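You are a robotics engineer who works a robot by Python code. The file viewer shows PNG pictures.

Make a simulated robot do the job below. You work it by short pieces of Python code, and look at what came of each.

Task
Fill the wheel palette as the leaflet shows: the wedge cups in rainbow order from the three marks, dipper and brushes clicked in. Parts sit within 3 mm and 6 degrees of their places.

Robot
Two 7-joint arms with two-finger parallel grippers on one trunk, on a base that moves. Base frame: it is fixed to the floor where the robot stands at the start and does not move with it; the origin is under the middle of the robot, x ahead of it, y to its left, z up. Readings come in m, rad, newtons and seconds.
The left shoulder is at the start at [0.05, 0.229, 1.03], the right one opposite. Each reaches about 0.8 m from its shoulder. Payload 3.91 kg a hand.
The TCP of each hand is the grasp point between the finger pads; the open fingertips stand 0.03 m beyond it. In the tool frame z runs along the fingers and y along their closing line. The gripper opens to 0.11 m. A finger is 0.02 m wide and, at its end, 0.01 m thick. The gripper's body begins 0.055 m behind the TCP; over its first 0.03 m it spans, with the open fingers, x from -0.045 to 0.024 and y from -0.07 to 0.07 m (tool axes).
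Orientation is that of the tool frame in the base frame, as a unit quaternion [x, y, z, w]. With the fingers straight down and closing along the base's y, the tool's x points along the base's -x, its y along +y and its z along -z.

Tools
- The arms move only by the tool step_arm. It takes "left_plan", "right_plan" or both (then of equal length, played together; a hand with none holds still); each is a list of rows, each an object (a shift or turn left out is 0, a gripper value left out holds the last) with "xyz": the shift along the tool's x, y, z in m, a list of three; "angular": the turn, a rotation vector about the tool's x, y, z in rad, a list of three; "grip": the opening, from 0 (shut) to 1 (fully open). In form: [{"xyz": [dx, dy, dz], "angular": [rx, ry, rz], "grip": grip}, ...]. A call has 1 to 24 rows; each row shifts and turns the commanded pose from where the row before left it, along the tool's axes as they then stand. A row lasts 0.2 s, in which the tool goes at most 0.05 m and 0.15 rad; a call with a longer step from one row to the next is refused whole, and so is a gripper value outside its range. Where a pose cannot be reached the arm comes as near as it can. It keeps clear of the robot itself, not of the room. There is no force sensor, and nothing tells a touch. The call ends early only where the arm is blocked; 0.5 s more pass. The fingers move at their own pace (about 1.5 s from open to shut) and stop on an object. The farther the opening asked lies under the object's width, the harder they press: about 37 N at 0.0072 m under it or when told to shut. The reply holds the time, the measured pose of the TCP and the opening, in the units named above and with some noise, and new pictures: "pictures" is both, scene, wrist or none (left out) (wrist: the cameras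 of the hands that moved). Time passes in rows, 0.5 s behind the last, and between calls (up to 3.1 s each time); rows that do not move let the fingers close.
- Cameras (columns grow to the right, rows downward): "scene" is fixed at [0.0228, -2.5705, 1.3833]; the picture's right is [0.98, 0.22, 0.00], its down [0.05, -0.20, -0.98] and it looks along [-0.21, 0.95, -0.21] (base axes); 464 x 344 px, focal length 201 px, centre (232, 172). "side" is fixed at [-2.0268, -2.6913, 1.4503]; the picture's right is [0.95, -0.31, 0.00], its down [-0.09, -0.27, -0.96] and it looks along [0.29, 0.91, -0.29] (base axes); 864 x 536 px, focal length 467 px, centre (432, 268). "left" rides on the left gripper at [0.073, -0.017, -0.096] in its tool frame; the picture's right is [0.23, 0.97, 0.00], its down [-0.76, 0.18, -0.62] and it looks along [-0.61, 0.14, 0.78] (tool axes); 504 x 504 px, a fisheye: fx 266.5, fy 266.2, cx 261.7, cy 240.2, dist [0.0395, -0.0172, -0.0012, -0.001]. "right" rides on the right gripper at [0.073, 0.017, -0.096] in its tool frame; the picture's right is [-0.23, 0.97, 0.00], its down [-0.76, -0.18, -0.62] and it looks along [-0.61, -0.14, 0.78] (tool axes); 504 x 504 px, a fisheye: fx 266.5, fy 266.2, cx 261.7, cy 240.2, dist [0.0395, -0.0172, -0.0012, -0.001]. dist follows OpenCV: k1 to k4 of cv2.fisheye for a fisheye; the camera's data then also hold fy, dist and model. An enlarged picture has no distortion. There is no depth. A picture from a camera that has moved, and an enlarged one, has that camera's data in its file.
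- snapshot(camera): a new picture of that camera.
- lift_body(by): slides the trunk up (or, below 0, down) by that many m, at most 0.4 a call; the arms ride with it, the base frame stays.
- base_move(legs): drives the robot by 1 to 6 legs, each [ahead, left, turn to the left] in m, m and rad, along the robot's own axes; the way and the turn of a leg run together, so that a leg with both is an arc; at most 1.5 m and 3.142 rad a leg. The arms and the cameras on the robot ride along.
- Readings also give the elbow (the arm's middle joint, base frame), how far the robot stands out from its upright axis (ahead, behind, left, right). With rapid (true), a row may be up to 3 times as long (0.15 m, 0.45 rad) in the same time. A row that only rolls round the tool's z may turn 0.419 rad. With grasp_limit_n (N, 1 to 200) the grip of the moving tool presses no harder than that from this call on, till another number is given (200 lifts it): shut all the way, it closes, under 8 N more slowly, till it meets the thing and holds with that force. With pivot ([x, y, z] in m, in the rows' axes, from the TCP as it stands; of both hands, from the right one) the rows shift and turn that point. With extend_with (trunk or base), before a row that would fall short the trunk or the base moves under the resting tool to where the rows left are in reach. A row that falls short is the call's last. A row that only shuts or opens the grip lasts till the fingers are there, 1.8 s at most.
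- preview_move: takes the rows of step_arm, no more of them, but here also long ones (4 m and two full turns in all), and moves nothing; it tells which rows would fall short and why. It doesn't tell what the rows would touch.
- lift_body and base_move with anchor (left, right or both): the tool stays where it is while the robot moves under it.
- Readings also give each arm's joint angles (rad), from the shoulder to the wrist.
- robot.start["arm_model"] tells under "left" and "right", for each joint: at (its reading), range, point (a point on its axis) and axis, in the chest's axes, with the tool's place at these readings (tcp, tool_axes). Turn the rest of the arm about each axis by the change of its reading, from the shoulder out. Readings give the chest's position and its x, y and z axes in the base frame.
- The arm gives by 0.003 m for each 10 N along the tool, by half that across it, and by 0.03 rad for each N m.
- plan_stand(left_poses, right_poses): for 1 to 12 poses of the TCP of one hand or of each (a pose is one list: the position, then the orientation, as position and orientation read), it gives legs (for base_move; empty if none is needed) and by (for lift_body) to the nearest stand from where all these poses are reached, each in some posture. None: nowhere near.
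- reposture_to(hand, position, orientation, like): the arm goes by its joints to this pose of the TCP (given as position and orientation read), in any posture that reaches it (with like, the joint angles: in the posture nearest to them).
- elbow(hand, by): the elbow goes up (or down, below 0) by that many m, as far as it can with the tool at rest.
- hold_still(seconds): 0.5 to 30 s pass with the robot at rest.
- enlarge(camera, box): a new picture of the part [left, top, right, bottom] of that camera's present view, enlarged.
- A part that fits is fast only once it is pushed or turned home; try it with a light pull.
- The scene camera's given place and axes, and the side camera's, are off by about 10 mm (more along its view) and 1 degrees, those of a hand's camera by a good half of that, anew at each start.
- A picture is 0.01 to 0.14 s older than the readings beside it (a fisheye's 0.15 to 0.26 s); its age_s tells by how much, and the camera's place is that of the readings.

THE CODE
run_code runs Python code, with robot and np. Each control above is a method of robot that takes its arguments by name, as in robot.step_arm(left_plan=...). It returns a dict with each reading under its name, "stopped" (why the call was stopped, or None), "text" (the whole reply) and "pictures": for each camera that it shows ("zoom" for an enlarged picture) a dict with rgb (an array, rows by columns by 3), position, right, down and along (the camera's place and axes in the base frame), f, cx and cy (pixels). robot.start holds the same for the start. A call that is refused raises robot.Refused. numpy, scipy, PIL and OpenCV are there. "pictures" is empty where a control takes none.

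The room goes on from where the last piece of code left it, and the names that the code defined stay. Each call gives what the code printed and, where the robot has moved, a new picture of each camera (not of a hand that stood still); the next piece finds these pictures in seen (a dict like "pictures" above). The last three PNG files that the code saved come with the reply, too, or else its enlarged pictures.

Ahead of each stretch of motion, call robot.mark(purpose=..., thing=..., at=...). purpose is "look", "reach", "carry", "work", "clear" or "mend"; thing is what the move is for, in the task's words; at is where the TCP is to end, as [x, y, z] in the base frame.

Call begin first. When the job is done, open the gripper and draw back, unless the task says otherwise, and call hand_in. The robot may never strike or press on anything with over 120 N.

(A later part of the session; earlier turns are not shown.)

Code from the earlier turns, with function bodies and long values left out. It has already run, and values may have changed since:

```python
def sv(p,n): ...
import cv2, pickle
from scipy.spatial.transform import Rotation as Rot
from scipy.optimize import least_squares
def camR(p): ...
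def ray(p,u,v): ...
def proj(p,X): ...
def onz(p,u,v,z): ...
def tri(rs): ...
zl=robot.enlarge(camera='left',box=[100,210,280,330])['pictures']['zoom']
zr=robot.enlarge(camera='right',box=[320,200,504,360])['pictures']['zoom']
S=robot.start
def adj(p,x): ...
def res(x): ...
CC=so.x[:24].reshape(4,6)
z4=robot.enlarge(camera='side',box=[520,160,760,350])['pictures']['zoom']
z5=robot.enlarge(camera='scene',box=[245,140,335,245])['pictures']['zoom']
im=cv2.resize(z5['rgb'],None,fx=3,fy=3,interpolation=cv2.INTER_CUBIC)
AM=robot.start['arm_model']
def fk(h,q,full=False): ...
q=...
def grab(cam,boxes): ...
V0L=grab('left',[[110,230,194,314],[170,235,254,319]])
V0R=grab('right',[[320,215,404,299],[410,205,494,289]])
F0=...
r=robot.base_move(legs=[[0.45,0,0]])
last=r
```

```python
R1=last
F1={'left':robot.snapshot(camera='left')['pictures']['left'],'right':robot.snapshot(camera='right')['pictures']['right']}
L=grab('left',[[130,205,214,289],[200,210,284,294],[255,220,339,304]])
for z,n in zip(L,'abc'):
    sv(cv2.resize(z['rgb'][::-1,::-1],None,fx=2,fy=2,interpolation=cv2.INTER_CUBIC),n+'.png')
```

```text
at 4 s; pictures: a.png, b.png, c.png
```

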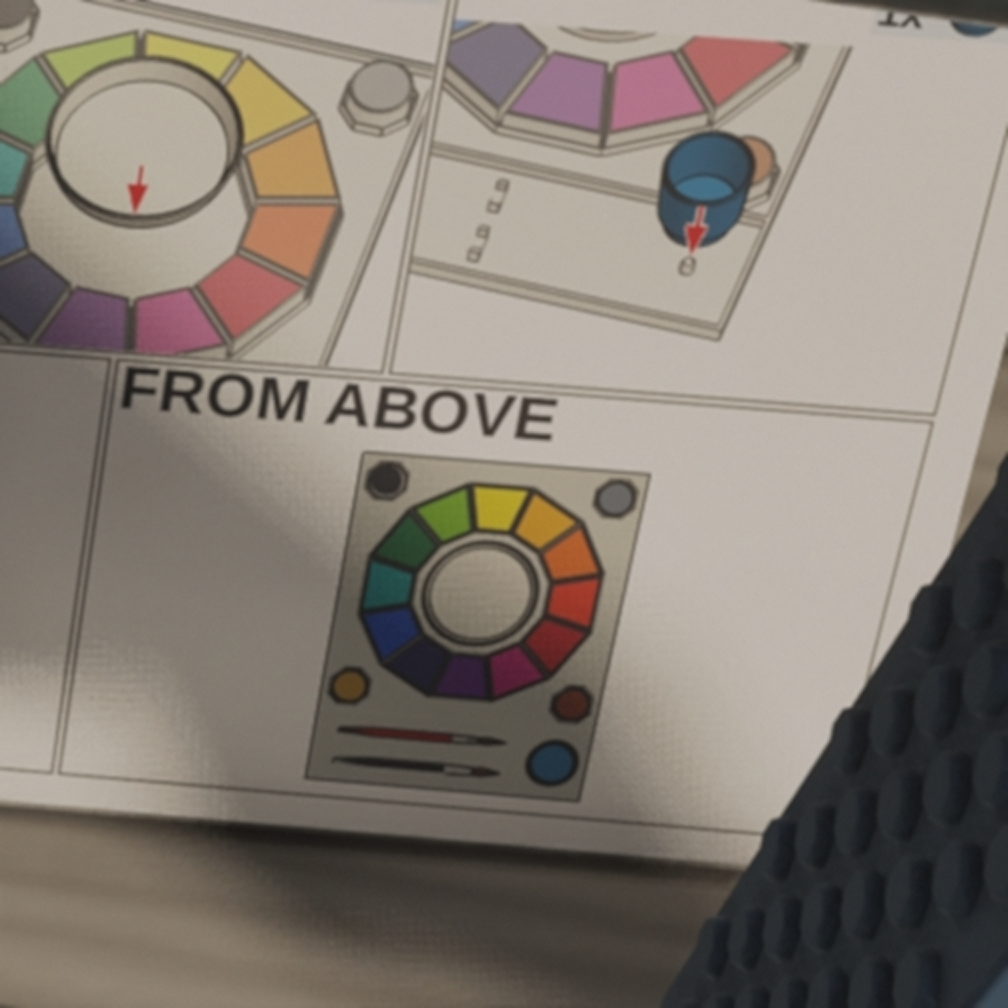

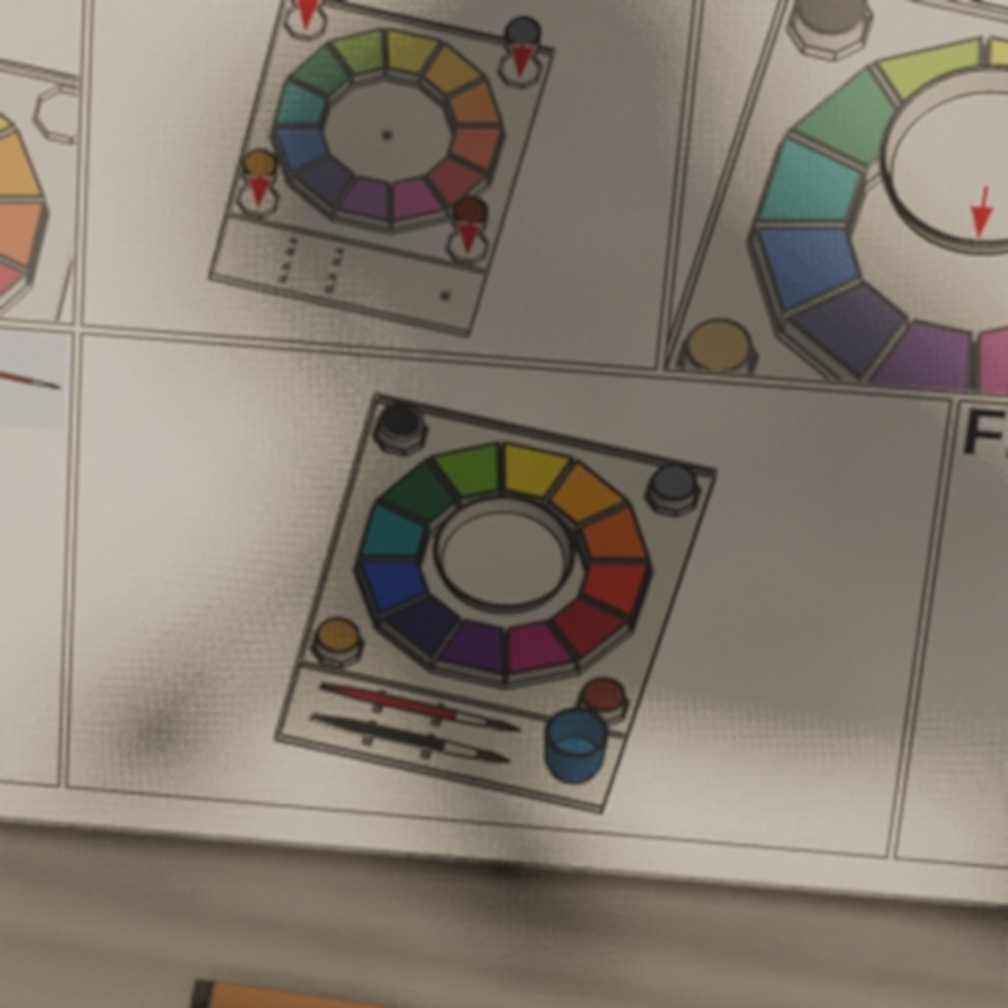

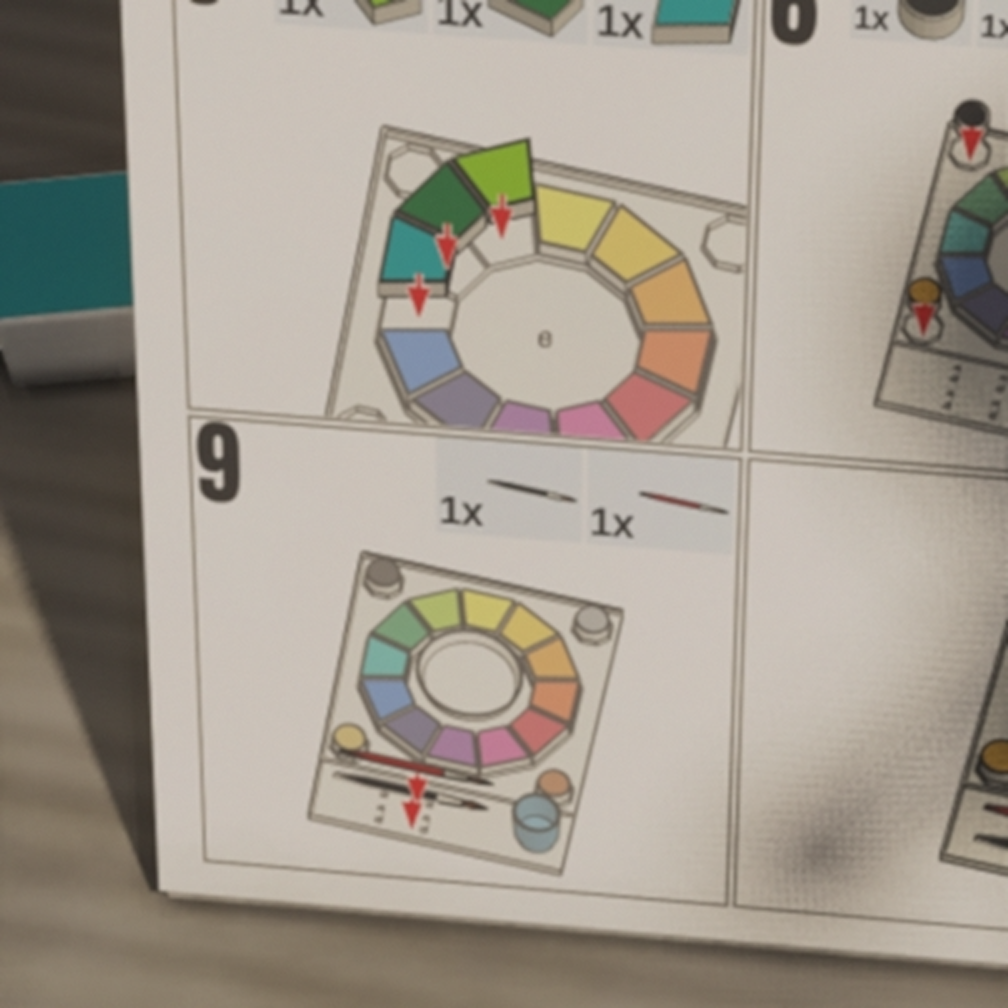

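```python
def tiles(cam,x0,y0,x1,y1,s=84,step=70):
    out=[]
    for y in range(y0,y1,step):
        for x in range(x0,x1,step):
            xx=min(x,504-s);yy=min(y,504-s)
            out.append(robot.enlarge(camera=cam,box=[xx,yy,xx+s,yy+s])['pictures']['zoom'])
    return out
T1={'left':tiles('left',0,0,400,260),'right':tiles('right',80,0,504,260)}
def ortho(pics,z,x0,x1,y0,y1,res=0.0004,cor=None):
    # top view: up=+x, left=+y
    xs=np.arange(x1,x0,-res); ys=np.arange(y1,y0,-res)
    G=np.stack(list(np.meshgrid(xs,ys,indexing='ij'))+[np.full((len(xs),len(ys)),z)],-1)
    out=np.zeros(G.shape,np.uint8); best=np.full(G.shape[:2],-1.)
    for p in pics:
        q=cor(p) if cor else p
        uv=proj(q,G).astype(np.float32); H,W=p['rgb'].shape[:2]
        dep=(G-q['position'])@camR(q)[:,2]
        m=np.minimum(np.minimum(uv[...,0],W-1-uv[...,0]),np.minimum(uv[...,1],H-1-uv[...,1])); m[dep<=0]=-1
        if p.get('model')=='fisheye': m=np.where(m>0,0.01,-1)
        s=(m>best)&(m>0)
        if not s.any(): continue
        im=cv2.remap(p['rgb'],uv[...,0]-0.5,uv[...,1]-0.5,cv2.INTER_CUBIC); out[s]=im[s]; best[s]=m[s]
    return out
sv(ortho(T1['left'],0.826,0.62,1.08,-0.08,0.30),'a.png')
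sv(ortho(T1['right'],0.826,0.62,1.08,-0.08,0.30),'b.png')
sv(ortho(T1['right'],0.838,0.62,1.3,-0.5,0.0,0.0006),'c.png')
print(len(T1['left']),len(T1['right']),T1['left'][9]['f'])
```

```text
24 28 1238.7
at 4 s; pictures: a.png, b.png, c.png
```

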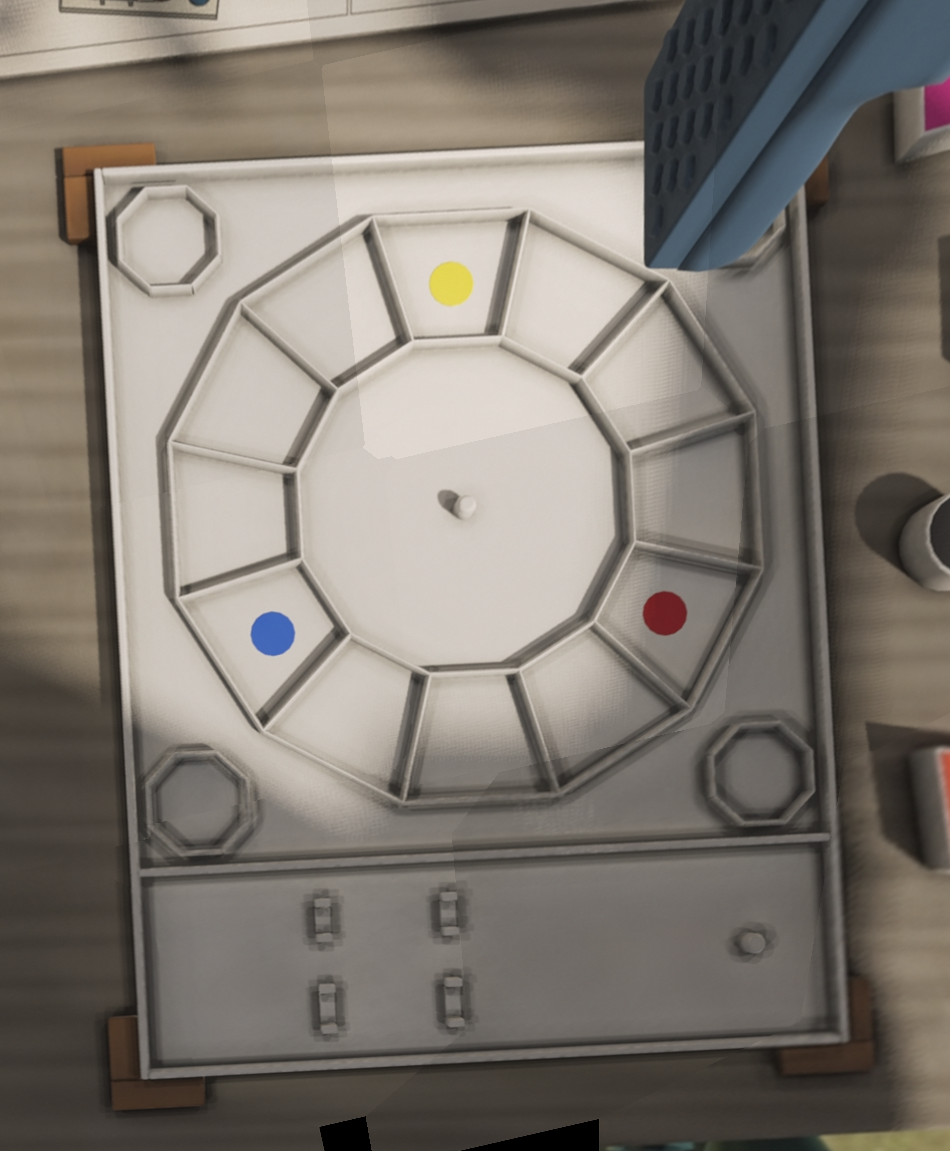

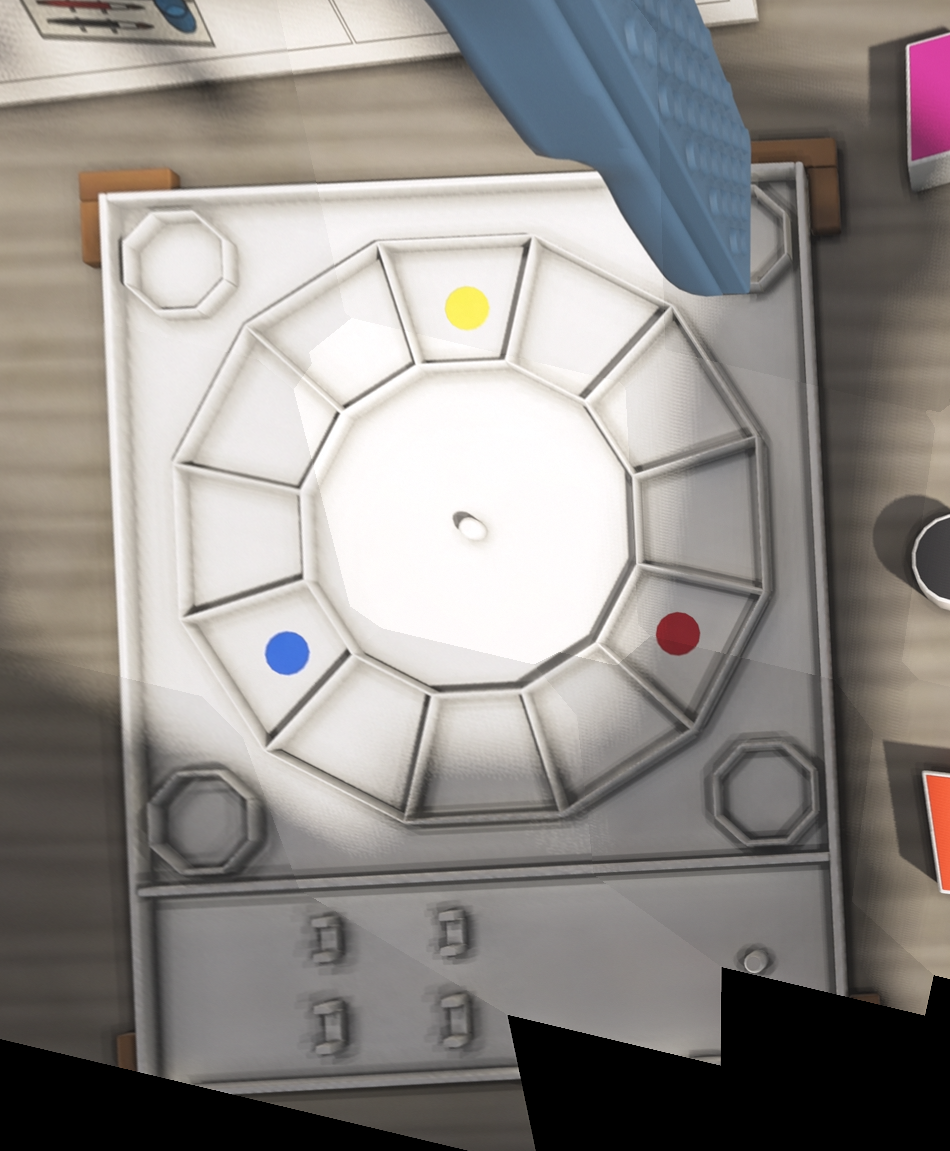

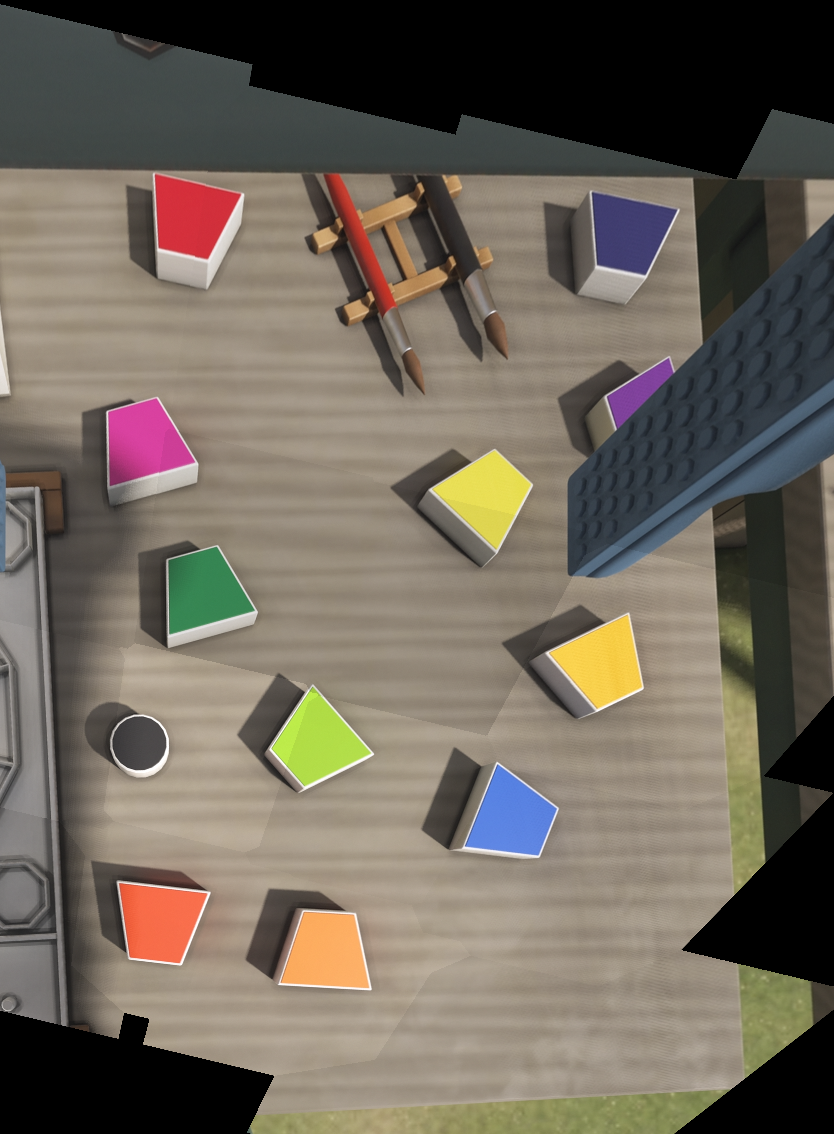

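```python
FT={'right':grab('right',[[100,190,184,274],[335,150,419,234]]),'left':grab('left',[[85,160,169,244],[335,200,419,284]])}
def up2(a): return cv2.resize(a,None,fx=1.5,fy=1.5,interpolation=cv2.INTER_CUBIC)
sv(np.hstack([up2(z['rgb']) for z in FT['right']]),'a.png')
sv(np.hstack([up2(z['rgb']) for z in FT['left']]),'b.png')
for h in FT:
    print(h,[(z['f'],z['cx'],z['cy']) for z in FT[h]])
    R=Rot.from_quat(R1[h+'_orientation']).as_matrix(); p=F1[h]
    print(R.T@(p['position']-R1[h+'_position']), R.T@camR(p))
    R=Rot.from_quat(S[h+'_orientation']).as_matrix(); p=F0[h]
    print(R.T@(p['position']-S[h+'_position']), R.T@camR(p))
```

```text
right [(1282.4, 887.5, 297.5), (1237.2, -348.5, 511.2)]
[ 0.0731  0.0165 -0.0946] [[-0.2261 -0.7601 -0.6092]
 [ 0.9741 -0.1764 -0.1414]
 [-0.     -0.6254  0.7803]]
[ 0.0733  0.0161 -0.0953] [[-0.2279 -0.7603 -0.6083]
 [ 0.9737 -0.1782 -0.1422]
 [-0.0003 -0.6247  0.7808]]
left [(1164.7, 924.1, 452.5), (1307.9, -368.4, 241.8)]
[ 0.0719 -0.018  -0.0926] [[ 0.2291 -0.7617 -0.606 ]
 [ 0.9734  0.1789  0.1431]
 [-0.0006 -0.6227  0.7825]]
[ 0.0723 -0.0168 -0.094 ] [[ 0.225  -0.7623 -0.6069]
 [ 0.9744  0.1749  0.1415]
 [-0.0017 -0.6232  0.7821]]
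at 4 s; pictures: a.png, b.png
```

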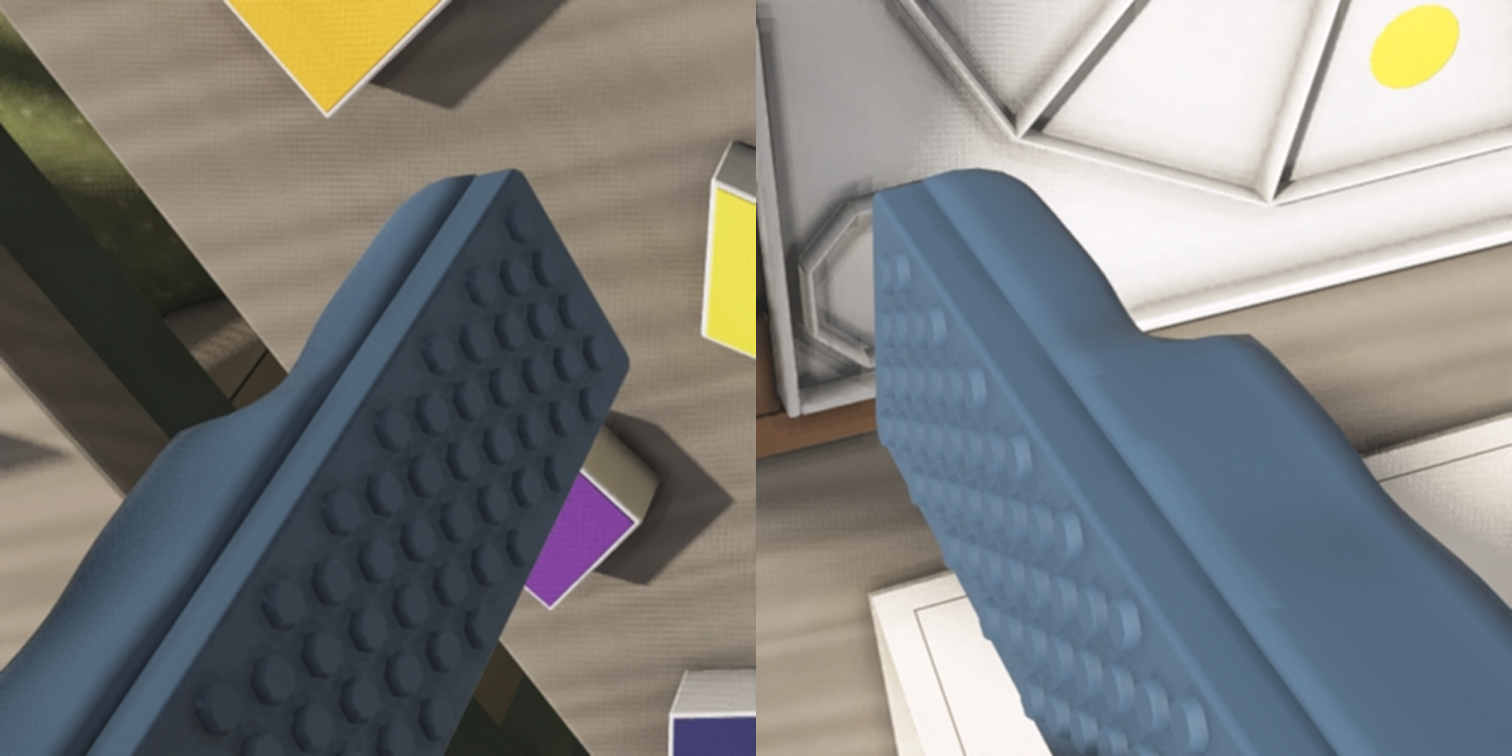

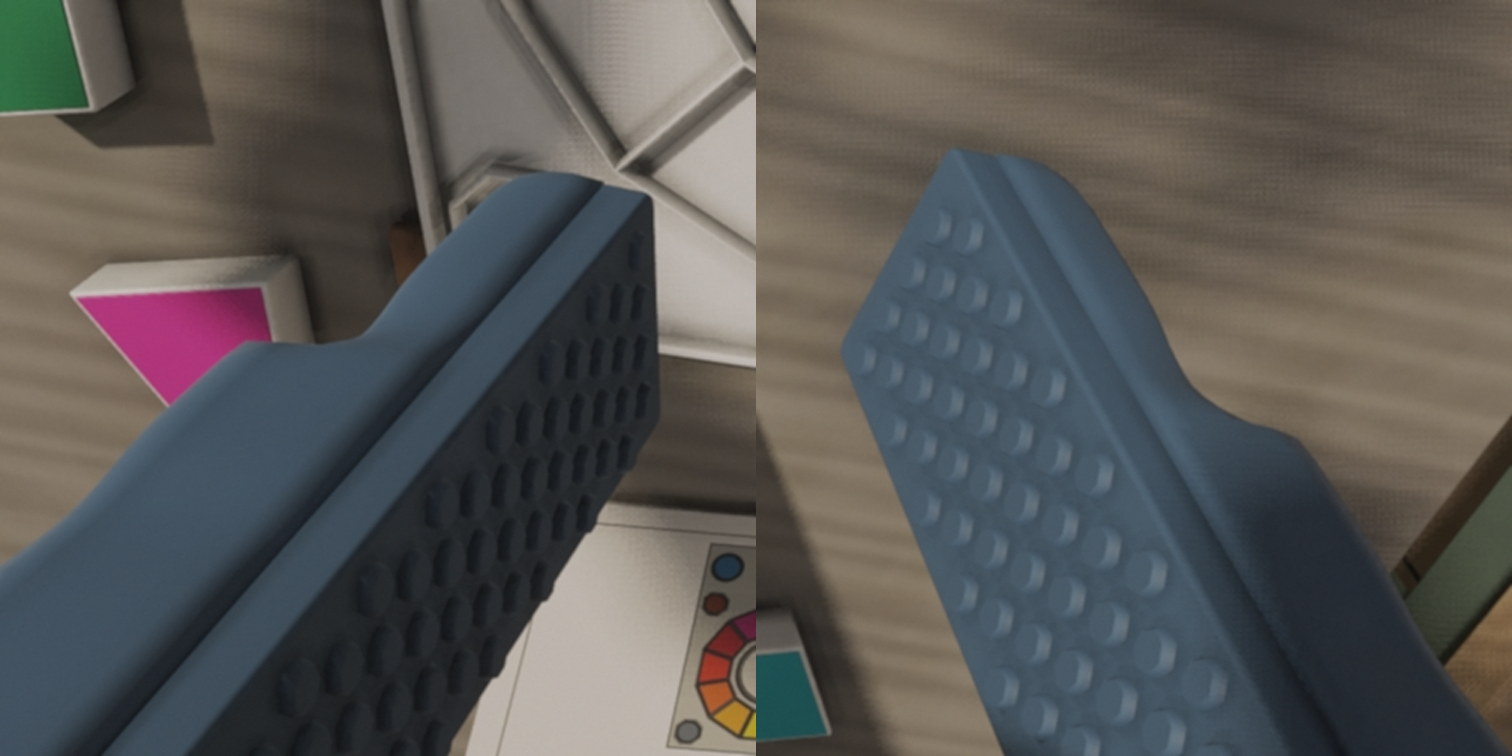

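```python
def mount(h):
    s=1 if h=='left' else -1
    az=np.radians(13.12); ti=np.radians(38.58)
    al=np.array([-np.sin(ti)*np.cos(az),s*np.sin(ti)*np.sin(az),np.cos(ti)]); ri=np.array([s*np.sin(az),np.cos(az),0]); dn=np.cross(al,ri)
    return np.array([0.073,-s*0.017,-0.096]),np.array([ri,dn,al]).T
def tcp_from(h,r,pic):
    t,M=mount(h); Rc=camR(pic)@M.T; Rr=Rot.from_quat(r[h+'_orientation']).as_matrix()
    R=Rot.from_matrix([Rc,Rr]).mean().as_matrix()
    return (np.array(pic['position'])-R@t+np.array(r[h+'_position']))/2,R
VIEWS={}
def addview(name,h,r,fish,zooms):
    P,R=tcp_from(h,r,fish); VIEWS[name]=dict(h=h,P=P,R=R,pics=[fish]+list(zooms),obs={},d=np.zeros(6),r=r); return VIEWS[name]
HE={'left':np.zeros(6),'right':np.zeros(6)}
def campose(v,he=None,d=None):
    he=HE[v['h']] if he is None else he; d=v['d'] if d is None else d
    t,M=mount(v['h']); R=Rot.from_rotvec(d[:3]).as_matrix()@v['R']
    return v['P']+d[3:]+R@(t+he[3:]), R@Rot.from_rotvec(he[:3]).as_matrix()@M
def corf(v):
    o,Rc=campose(v)
    def f(p):
        q=dict(p); q['position']=o; q['right'],q['down'],q['along']=Rc.T; return q
    return f
def bearing(v,X):
    o,Rc=campose(v); b=(np.asarray(X)-o)@Rc; return b/np.linalg.norm(b,axis=-1,keepdims=True)
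def pixb(p,u,v_):
    return camR(p).T@ray(p,u,v_)[1]
def patch(v,c,half,res):
    return ortho(v['pics'],c[2],c[0]-half,c[0]+half,c[1]-half,c[1]+half,res,corf(v))
def p2w(c,half,res,uv):
    uv=np.asarray(uv,float); return np.stack([c[0]+half-uv[...,1]*res,c[1]+half-uv[...,0]*res,np.full(uv.shape[:-1],c[2])],-1)
def blob(im,rad=12,seed=None,frac=0.5):
    f=cv2.GaussianBlur(im.astype(np.float32),(0,0),1.0)+3; ch=f/f.sum(-1,keepdims=True); n=im.shape[0]//2
    a,b=(n,n) if seed is None else seed
    c0=np.median(ch[b-rad:b+rad,a-rad:a+rad].reshape(-1,3),0); g=np.array([0.345,0.333,0.322]); e=c0-g
    s=(ch-g)@e/(e@e); perp=np.linalg.norm(ch-g-s[...,None]*e,axis=-1)/np.linalg.norm(e)
    m=((s>frac)&(perp<0.45)).astype(np.uint8); m=cv2.morphologyEx(m,cv2.MORPH_OPEN,np.ones((3,3)))
    k,lab=cv2.connectedComponents(m,connectivity=4)
    if lab[b,a]==0: return None
    cs,_=cv2.findContours((lab==lab[b,a]).astype(np.uint8),cv2.RETR_EXTERNAL,cv2.CHAIN_APPROX_NONE)
    return max(cs,key=len)[:,0,:].astype(float)
def quad(cn):
    hull=cv2.convexHull(cn.astype(np.float32))
    for eps in np.arange(3,60,2):
        q=cv2.approxPolyDP(hull,eps,True)[:,0,:]
        if len(q)<=4: break
    if len(q)!=4: return None,9
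    q=q.astype(float)
    for it in range(3):
        Ls=[];rs=[]
        for i in range(4):
            a,b=q[i],q[(i+1)%4]; L=np.linalg.norm(b-a); t=(b-a)/L; n=np.array([-t[1],t[0]])
            s=(cn-a)@t/L; dd=(cn-a)@n; sel=(s>0.08)&(s<0.92)&(np.abs(dd)<(10,4,2.5)[it])
            if sel.sum()<15: return None,9
            vx,vy,x0,y0=cv2.fitLine(cn[sel].astype(np.float32),cv2.DIST_HUBER,0,0.01,0.01).ravel(); Ls.append(np.cross([x0,y0,1],[x0+vx,y0+vy,1])); rs.append(np.std(dd[sel]))
        q=np.array([(lambda w:w[:2]/w[2])(np.cross(Ls[i-1],Ls[i])) for i in range(4)])
    return q,max(rs)
def order(W):
    # -> outer-left, outer-right, inner-right, inner-left (seen from above, looking outward)
    L=[np.linalg.norm(W[(i+1)%4]-W[i]) for i in range(4)]; i=int(np.argmin(L))
    inn=W[[i,(i+1)%4]]; out=W[[(i+2)%4,(i+3)%4]]; u=out.mean(0)-inn.mean(0); l=np.array([-u[1],u[0],0])
    out=out[np.argsort(-out@l)]; inn=inn[np.argsort(inn@l)]
    return np.vstack([out,inn])
DBG=[]
def see_wedge(v,n,c,store=True,res=0.00015,half=0.05):
    im=patch(v,c,half,res); cn=blob(im)
    q,e=quad(cn) if cn is not None else (None,9)
    d=im.copy()
    if q is not None: cv2.polylines(d,[q.round().astype(np.int32)],True,(0,0,0),1)
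    cv2.putText(d,n,(10,40),0,1.3,(255,0,0),2); DBG.append(cv2.resize(d,(330,330),interpolation=cv2.INTER_AREA))
    if q is None: return None
    W=order(p2w(c,half,res,q))
    if store: v['obs'][n]=bearing(v,W)
    return W
def see_dot(v,n,c,res=0.0001,half=0.025):
    im=patch(v,c,half,res); cn=blob(im,6)
    if cn is None: return None
    (a,b),ax,_=cv2.fitEllipse(cn.astype(np.float32)); X=p2w(c,half,res,[a,b])
    d=im.copy(); cv2.ellipse(d,((a,b),ax,_),(0,0,0),1); DBG.append(cv2.resize(d,(330,330),interpolation=cv2.INTER_AREA))
    v['obs'][n]=bearing(v,X[None]); return X,np.array(ax)*res
def showdbg(n='dbg.png',w=5):
    L=DBG+[np.zeros_like(DBG[0])]*((-len(DBG))%w if len(DBG)>w else 0)
    sv(np.vstack([np.hstack(L[i:i+w]) for i in range(0,len(L),w)]),n); DBG.clear()
def wpose(W):
    u=W[:2].mean(0)-W[2:].mean(0); t=(W[0]-W[1])+(W[3]-W[2])
    a1=np.arctan2(u[1],u[0]); a2=np.arctan2(-t[0],t[1]); a=a1+((a2-a1+np.pi)%(2*np.pi)-np.pi)/2
    return W.mean(0),a
def winfo(W):
    c,a=wpose(W); return c,round(np.degrees(a),1),(np.array([np.linalg.norm(W[0]-W[1]),np.linalg.norm(W[2]-W[3]),np.linalg.norm(W[:2].mean(0)-W[2:].mean(0))])*1000).round(1)
addview('L0','left',S,F0['left'],V0L+[zl]); addview('R0','right',S,F0['right'],V0R+[zr])
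vL=addview('L1','left',R1,F1['left'],T1['left']); vR=addview('R1','right',R1,F1['right'],T1['right'])
def c6(u,v): return np.array([1.3-v*0.0006,-u*0.0006,0.838])
W0=dict(blue=c6(512,820),red=c6(192,215),yel=c6(488,495),yor=c6(603,664),ind=c6(628,232),ror=c6(160,922),org=c6(327,950),mag=c6(147,440),gr=c6(205,592),ygr=c6(316,744))
for n,c in W0.items():
    W=see_wedge(vR,n,c); print(n,None if W is None else winfo(W))
for n in ('blue','yel','yor','ror','org','gr','ygr'):
    W=see_wedge(vL,n,W0[n]+[0.006,0.006,0]); print('L',n,None if W is None else winfo(W))
def c4(u,v): return np.array([1.08-v*0.0004,0.3-u*0.0004,0.826])
for n,a,b in [('dy',(451,284),(466,308)),('dr',(664,613),(677,633)),('db',(272,633),(287,653))]:
    print(n,see_dot(vL,n,c4(*a)),see_dot(vR,n,c4(*b)))
showdbg()
```

```text
blue (array([ 0.8086, -0.3083,  0.838 ]), np.float64(68.2), array([52.9, 29.9, 42.8]))
red (array([ 1.1688, -0.1139,  0.838 ]), np.float64(-12.7), array([52.7, 30. , 42.1]))
yel (array([ 1.0039, -0.2928,  0.838 ]), np.float64(136.9), array([53. , 29.8, 42.7]))
yor (array([ 0.9003, -0.3621,  0.838 ]), np.float64(25.8), array([52.3, 29.7, 42.7]))
ind (array([ 1.1587, -0.3765,  0.838 ]), np.float64(-11.3), array([51.7, 29.2, 41.6]))
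ror (array([ 0.7452, -0.0947,  0.838 ]), np.float64(-6.7), array([53.2, 30. , 43.2]))
org (array([ 0.7301, -0.1956,  0.838 ]), np.float64(176.6), array([53.1, 30. , 43.2]))
mag (array([ 1.0364, -0.085 ,  0.838 ]), np.float64(-164.2), array([52.9, 29.9, 42.8]))
gr (array([ 0.9472, -0.1209,  0.838 ]), np.float64(-164.4), array([52.7, 29.7, 42.6]))
ygr (array([ 0.8537, -0.1885,  0.838 ]), np.float64(-48.7), array([53. , 29.9, 42.8]))
L blue (array([ 0.8176, -0.3113,  0.838 ]), np.float64(68.0), array([52.7, 29.7, 43.1]))
L yel (array([ 1.0178, -0.2966,  0.838 ]), np.float64(136.9), array([53.8, 29.9, 44.6]))
L yor (array([ 0.9118, -0.3674,  0.838 ]), np.float64(26.1), array([54.6, 30.9, 43.1]))
L ror (array([ 0.7532, -0.0938,  0.838 ]), np.float64(-6.7), array([53.6, 30.3, 43.1]))
L org (array([ 0.7379, -0.1963,  0.838 ]), np.float64(176.4), array([54. , 30.8, 43.4]))
L gr (array([ 0.9586, -0.1205,  0.838 ]), np.float64(-164.5), array([52.7, 30.3, 43.1]))
L ygr (array([ 0.8637, -0.1892,  0.838 ]), np.float64(-48.7), array([53. , 30.1, 42.7]))
dy (array([0.9673, 0.1195, 0.826 ]), array([0.0174, 0.0174])) (array([0.9567, 0.1139, 0.826 ]), array([0.017 , 0.0172]))
dr (array([0.8349, 0.0339, 0.826 ]), array([0.0171, 0.0172])) (array([0.8264, 0.0296, 0.826 ]), array([0.0168, 0.0171]))
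db (array([0.8268, 0.1913, 0.826 ]), array([0.0172, 0.0173])) (array([0.8186, 0.1861, 0.826 ]), array([0.0168, 0.0172]))
at 4 s; pictures: dbg.png
```

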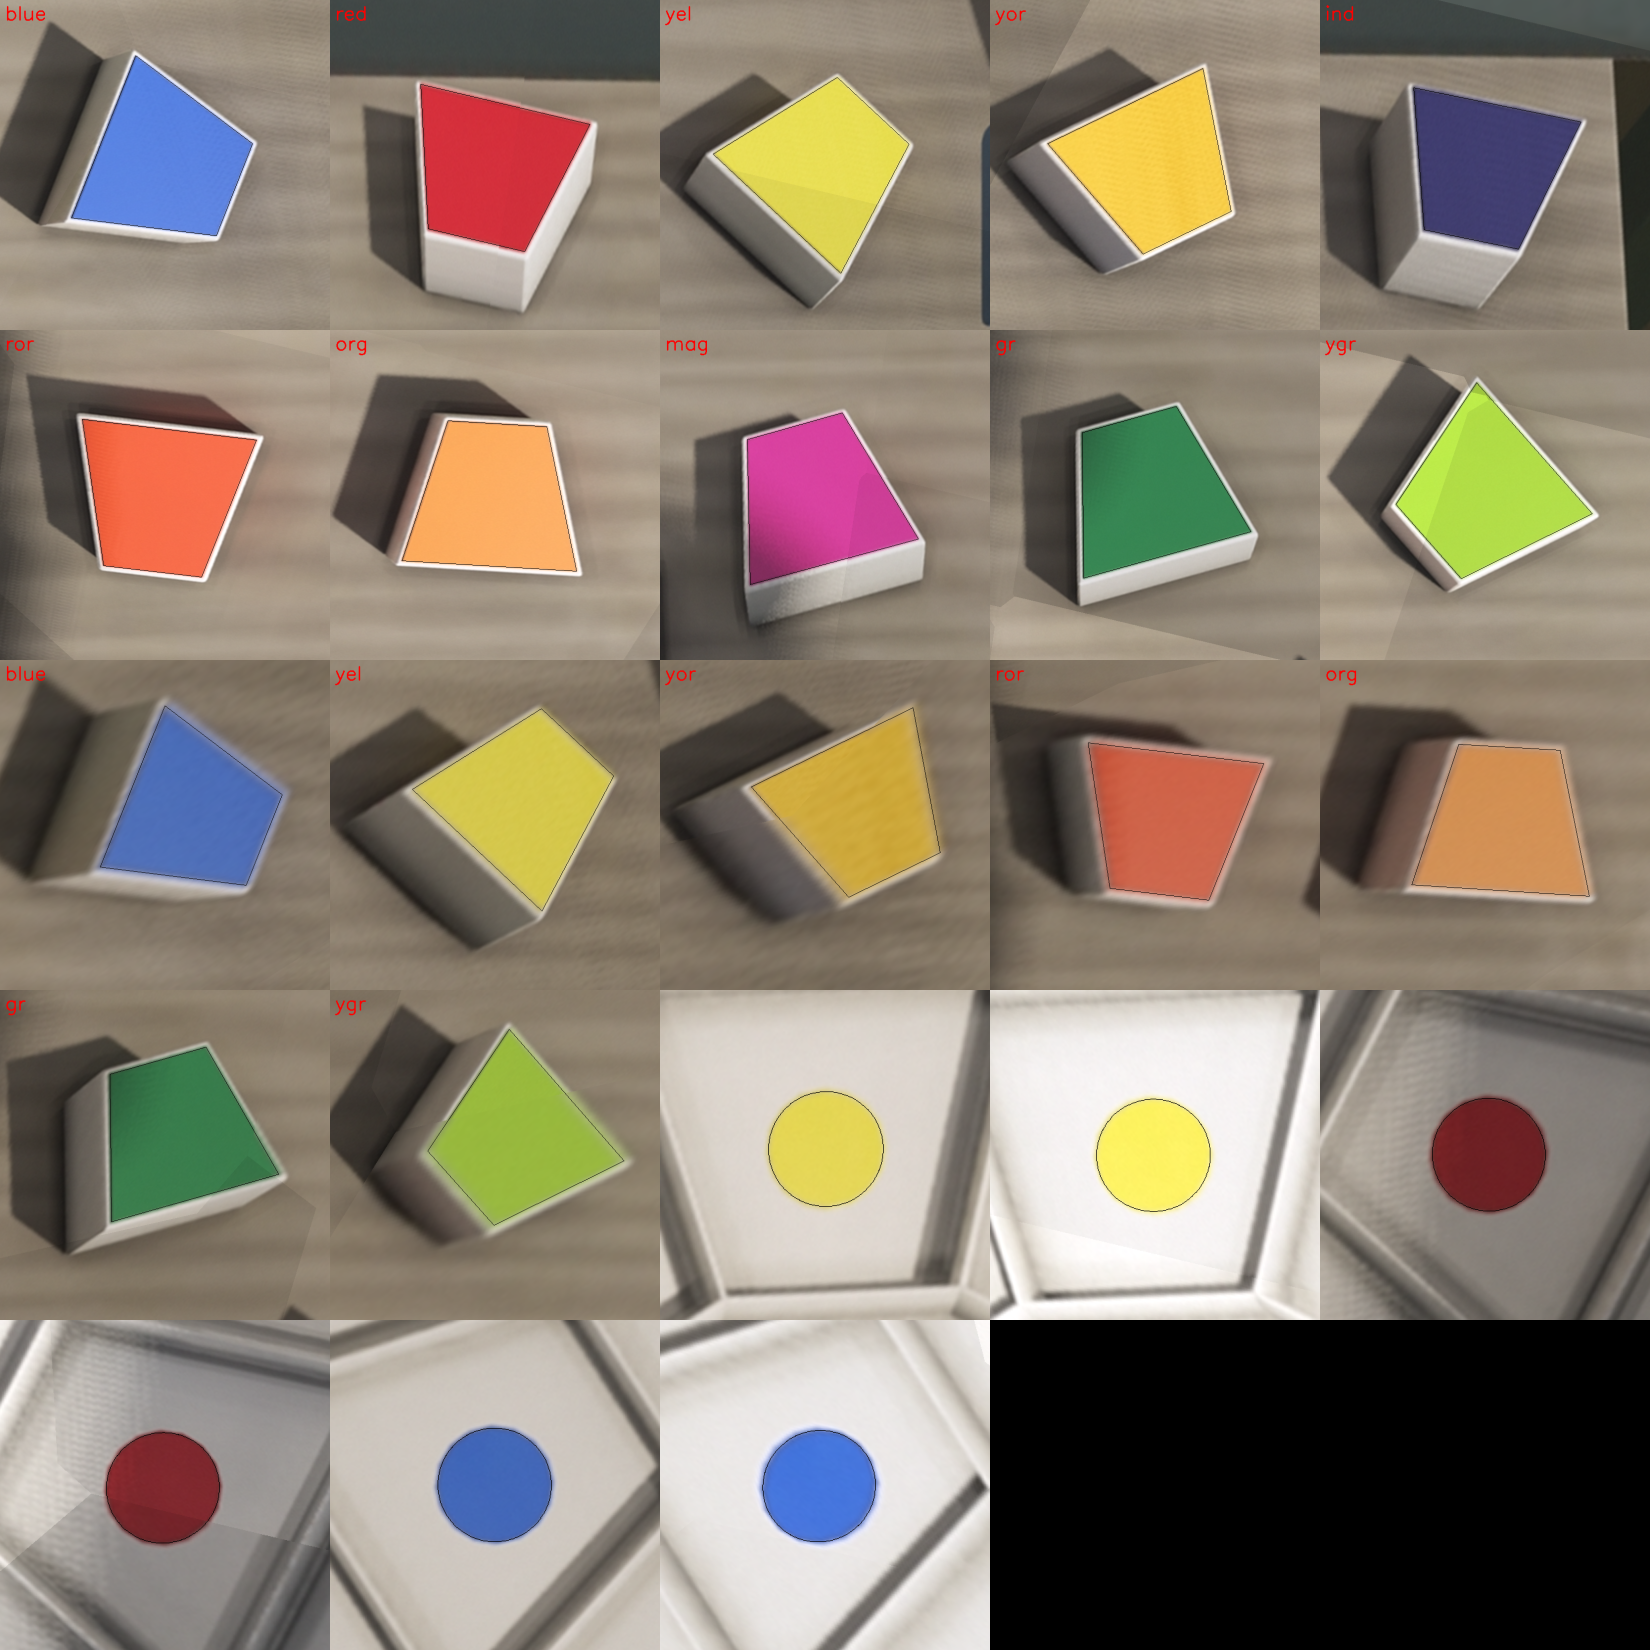

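```python
FING={'right':[(-1,1,pixb(FT['right'][0],515/1.5,168/1.5)),(-1,-1,pixb(FT['right'][0],631/1.5,362/1.5)),(1,1,pixb(FT['right'][1],118/1.5,193/1.5)),(1,-1,pixb(FT['right'][1],124/1.5,440/1.5))],
      'left':[(-1,1,pixb(FT['left'][0],651/1.5,194/1.5)),(-1,-1,pixb(FT['left'][0],660/1.5,420/1.5)),(1,1,pixb(FT['left'][1],197/1.5,148/1.5)),(1,-1,pixb(FT['left'][1],85/1.5,352/1.5))]}
for h in FING:
    t,M=mount(h)
    for sy,sx,b in FING[h]:
        d=M@b; print(h,sy,sx,t+d*(0.03-t[2])/d[2])
G=dict(shape=np.array([0.053,0.030,0.043]),ztop=0.838,tray=np.array([0.872,0.113,0.05,0.824,0.0905]),fing=np.array([0.03,0.009,0.055]),zin=0.842)
WP={}   # wedge poses x,y,a ; names ending in '_in' sit in the tray
PT={}   # free points
def wcorners(p,z,sh):
    u=np.array([np.cos(p[2]),np.sin(p[2]),0]); l=np.array([-u[1],u[0],0]); c=np.array([p[0],p[1],z])
    return np.array([c+u*sh[2]/2+l*sh[0]/2,c+u*sh[2]/2-l*sh[0]/2,c-u*sh[2]/2-l*sh[1]/2,c-u*sh[2]/2+l*sh[1]/2])
DOT={'dy':0,'dr':120,'db':240}
def dotpos(tr,n):
    a=tr[2]-np.radians(DOT[n]); return np.array([[tr[0]+tr[4]*np.cos(a),tr[1]+tr[4]*np.sin(a),tr[3]]])
def BA(verbose=True,skip=()):
    vs=[v for k,v in VIEWS.items() if v['obs'] and k not in skip]
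    for v in vs:
        for n,b in v['obs'].items():
            if len(b)==4 and n not in WP:
                o,Rc=campose(v); d=b@Rc.T; z=G['zin'] if n.endswith('_in') else G['ztop']; c,a=wpose(o+d*((z-o[2])/d[:,2])[:,None]); WP[n]=np.array([c[0],c[1],a])
    wn=list(WP); pn=list(PT)
    x0=np.r_[HE['left'],HE['right'],G['shape'],G['ztop'],G['tray'],G['fing'],G['zin'],np.ravel([v['d'] for v in vs]),np.ravel([WP[n] for n in wn]),np.ravel([PT[n] for n in pn])]
    nv=len(vs); iw=25+6*nv; ip=iw+3*len(wn)
    def f(x,det=False):
        he={'left':x[:6],'right':x[6:12]}; sh=x[12:15]; tr=x[16:21]; fg=x[21:24]
        r=[x[[0,1,2,6,7,8]]/0.009,x[[3,4,5,9,10,11]]/0.004,(fg-[0.03,0.009,0.055])/[0.001,0.002,0.0007],[(x[24]-x[15]-0.004)/0.005]]; info={}
        for h in FING:
            t,M=mount(h); o=t+he[h][3:]; Rc=Rot.from_rotvec(he[h][:3]).as_matrix()@M
            for sy,sx,b in FING[h]:
                e=(np.array([sx*fg[1],sy*fg[2],fg[0]])-o)@Rc; r.append((e/np.linalg.norm(e)-b)/0.003)
        for i,v in enumerate(vs):
            d=x[25+6*i:31+6*i]; r.append(d/np.array([0.0015]*3+[0.0007]*3)); o,Rc=campose(v,he[v['h']],d)
            for n,b in v['obs'].items():
                if n in DOT: X=dotpos(tr,n); sg=0.0001
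                elif n in PT: j=pn.index(n); X=x[ip+3*j:ip+3*j+3][None]; sg=0.0003
                else: j=wn.index(n); X=wcorners(x[iw+3*j:iw+3*j+3],x[24] if n.endswith('_in') else x[15],sh); sg=0.00025
                e=(X-o)@Rc; L=np.linalg.norm(e,axis=1,keepdims=True); rr=(e/L-b)/(sg/L+0.0003); r.append(rr.ravel())
                if det: info[(i,n)]=np.abs(rr).max()
        return info if det else np.concatenate(r)
    so=least_squares(f,x0,loss='soft_l1',f_scale=2,x_scale=0.001); x=so.x
    HE['left'],HE['right']=x[:6].copy(),x[6:12].copy(); G.update(shape=x[12:15],ztop=x[15],tray=x[16:21],fing=x[21:24],zin=x[24])
    for i,v in enumerate(vs): v['d']=x[25+6*i:31+6*i].copy()
    for j,n in enumerate(wn): WP[n]=x[iw+3*j:iw+3*j+3].copy()
    for j,n in enumerate(pn): PT[n]=x[ip+3*j:ip+3*j+3].copy()
    sd=np.sqrt(np.diag(np.linalg.pinv(so.jac.T@so.jac)))
    if verbose:
        print('cost',round(so.cost,1),len(so.fun)); print('HE L',HE['left'],sd[:6]); print('HE R',HE['right'],sd[6:12]); print(G); print('sd ztop,tray',sd[15:21])
        print('bad',{k:round(e,1) for k,e in f(x,True).items() if e>3})
        print('last d',[ (v['d']*1000).round(1) for v in vs[-3:]])
BA(); print(WP)
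```

```text
right -1 1 [ 0.0151 -0.0595  0.03  ]
right -1 -1 [-0.0035 -0.059   0.03  ]
right 1 1 [0.0148 0.0493 0.03  ]
right 1 -1 [-0.0051  0.0494  0.03  ]
left -1 1 [ 0.0081 -0.0589  0.03  ]
left -1 -1 [-0.0119 -0.0587  0.03  ]
left 1 1 [0.0082 0.0563 0.03  ]
left 1 -1 [-0.012   0.0564  0.03  ]
cost 17.6 274
HE L [ 0.0003  0.0026  0.0016 -0.0011  0.002   0.0042] [0.0022 0.0023 0.0027 0.0009 0.0005 0.0016]
HE R [ 0.0083 -0.0089  0.0003 -0.0032  0.0066 -0.0012] [0.0027 0.0028 0.0028 0.0009 0.0006 0.0017]
{'shape': array([0.0535, 0.0303, 0.0433]), 'ztop': np.float64(0.8355546123596258), 'tray': array([0.8761, 0.1161, 0.0497, 0.8201, 0.0913]), 'fing': array([0.0298, 0.0097, 0.0553]), 'zin': np.float64(0.8395546123596258)}
sd ztop,tray [0.0028 0.0014 0.0008 0.0029 0.0029 0.0004]
bad {}
last d [array([ 0.1,  0.1, -0.2, -0.3, -0.1,  0.2]), array([-0. , -0.2, -0.3,  0.3,  0.1, -0.2])]
{'blue': array([ 0.816 , -0.3079,  1.1863]), 'yel': array([ 1.0151, -0.293 ,  2.3899]), 'yor': array([ 0.9095, -0.3634,  0.4513]), 'ror': array([ 0.7521, -0.0912, -0.1189]), 'org': array([ 0.7367, -0.1931,  3.0797]), 'gr': array([ 0.9566, -0.1178, -2.8685]), 'ygr': array([ 0.8619, -0.1862, -0.8507]), 'red': array([ 1.1832, -0.111 , -0.2153]), 'ind': array([ 1.1748, -0.38  , -0.1966]), 'mag': array([ 1.0473, -0.0815, -2.8633])}
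at 4 s; pictures: none, as the robot has not moved
```

```python
def virt(v,X,fov=0.25,n=800,upv=(0,0,1)):
    # virtual pinhole view of point X from view v, world-up upward
    o,Rc=campose(v); a=np.asarray(X)-o; a/=np.linalg.norm(a); r=np.cross(a,upv); r/=np.linalg.norm(r); d=np.cross(a,r)
    q=dict(position=o,right=r,down=d,along=a,f=n/2/np.tan(fov/2),cx=n/2,cy=n/2)
    uu,vv=np.meshgrid(np.arange(n)+.5,np.arange(n)+.5); Gd=o+a+((uu-n/2)/q['f'])[...,None]*r+((vv-n/2)/q['f'])[...,None]*d
    out=np.zeros((n,n,3),np.uint8); best=np.full((n,n),-1.); cf=corf(v)
    for p in v['pics']:
        uv=proj(cf(p),Gd).astype(np.float32); H,W=p['rgb'].shape[:2]
        m=np.minimum(np.minimum(uv[...,0],W-1-uv[...,0]),np.minimum(uv[...,1],H-1-uv[...,1]))
        m=np.where(m>0,0.01,-1) if p.get('model')=='fisheye' else np.where(m>0,m+p['f'],-1)
        s=(m>best)&(m>0)
        if s.any(): im=cv2.remap(p['rgb'],uv[...,0]-.5,uv[...,1]-.5,cv2.INTER_CUBIC); out[s]=im[s]; best[s]=m[s]
    q['rgb']=out; return q
def zoomat(v,X,s=84):
    uv=proj(corf(v)(v['pics'][0]),X); b=np.clip(np.round(uv-s/2),0,504-s).astype(int)
    z=robot.enlarge(camera=v['h'],box=[int(b[0]),int(b[1]),int(b[0]+s),int(b[1]+s)])['pictures']['zoom']; v['pics'].append(z); return z
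Xb=dotpos(G['tray'],'db')[0]
zoomat(vR,Xb,50); zoomat(vL,Xb,50); zoomat(vR,np.r_[WP['mag'][:2],0.828],50)
qa=virt(vR,Xb,0.2); qb=virt(vL,Xb,0.2,upv=(1,0,0)); sv(np.hstack([qa['rgb'],qb['rgb']]),'a.png')
qc=virt(vR,np.r_[WP['mag'][:2],0.828],0.17); qd=virt(vR,np.r_[WP['red'][:2],0.828],0.15); sv(np.hstack([qc['rgb'],qd['rgb']]),'b.png')
```

```text
at 4 s; pictures: a.png, b.png
```

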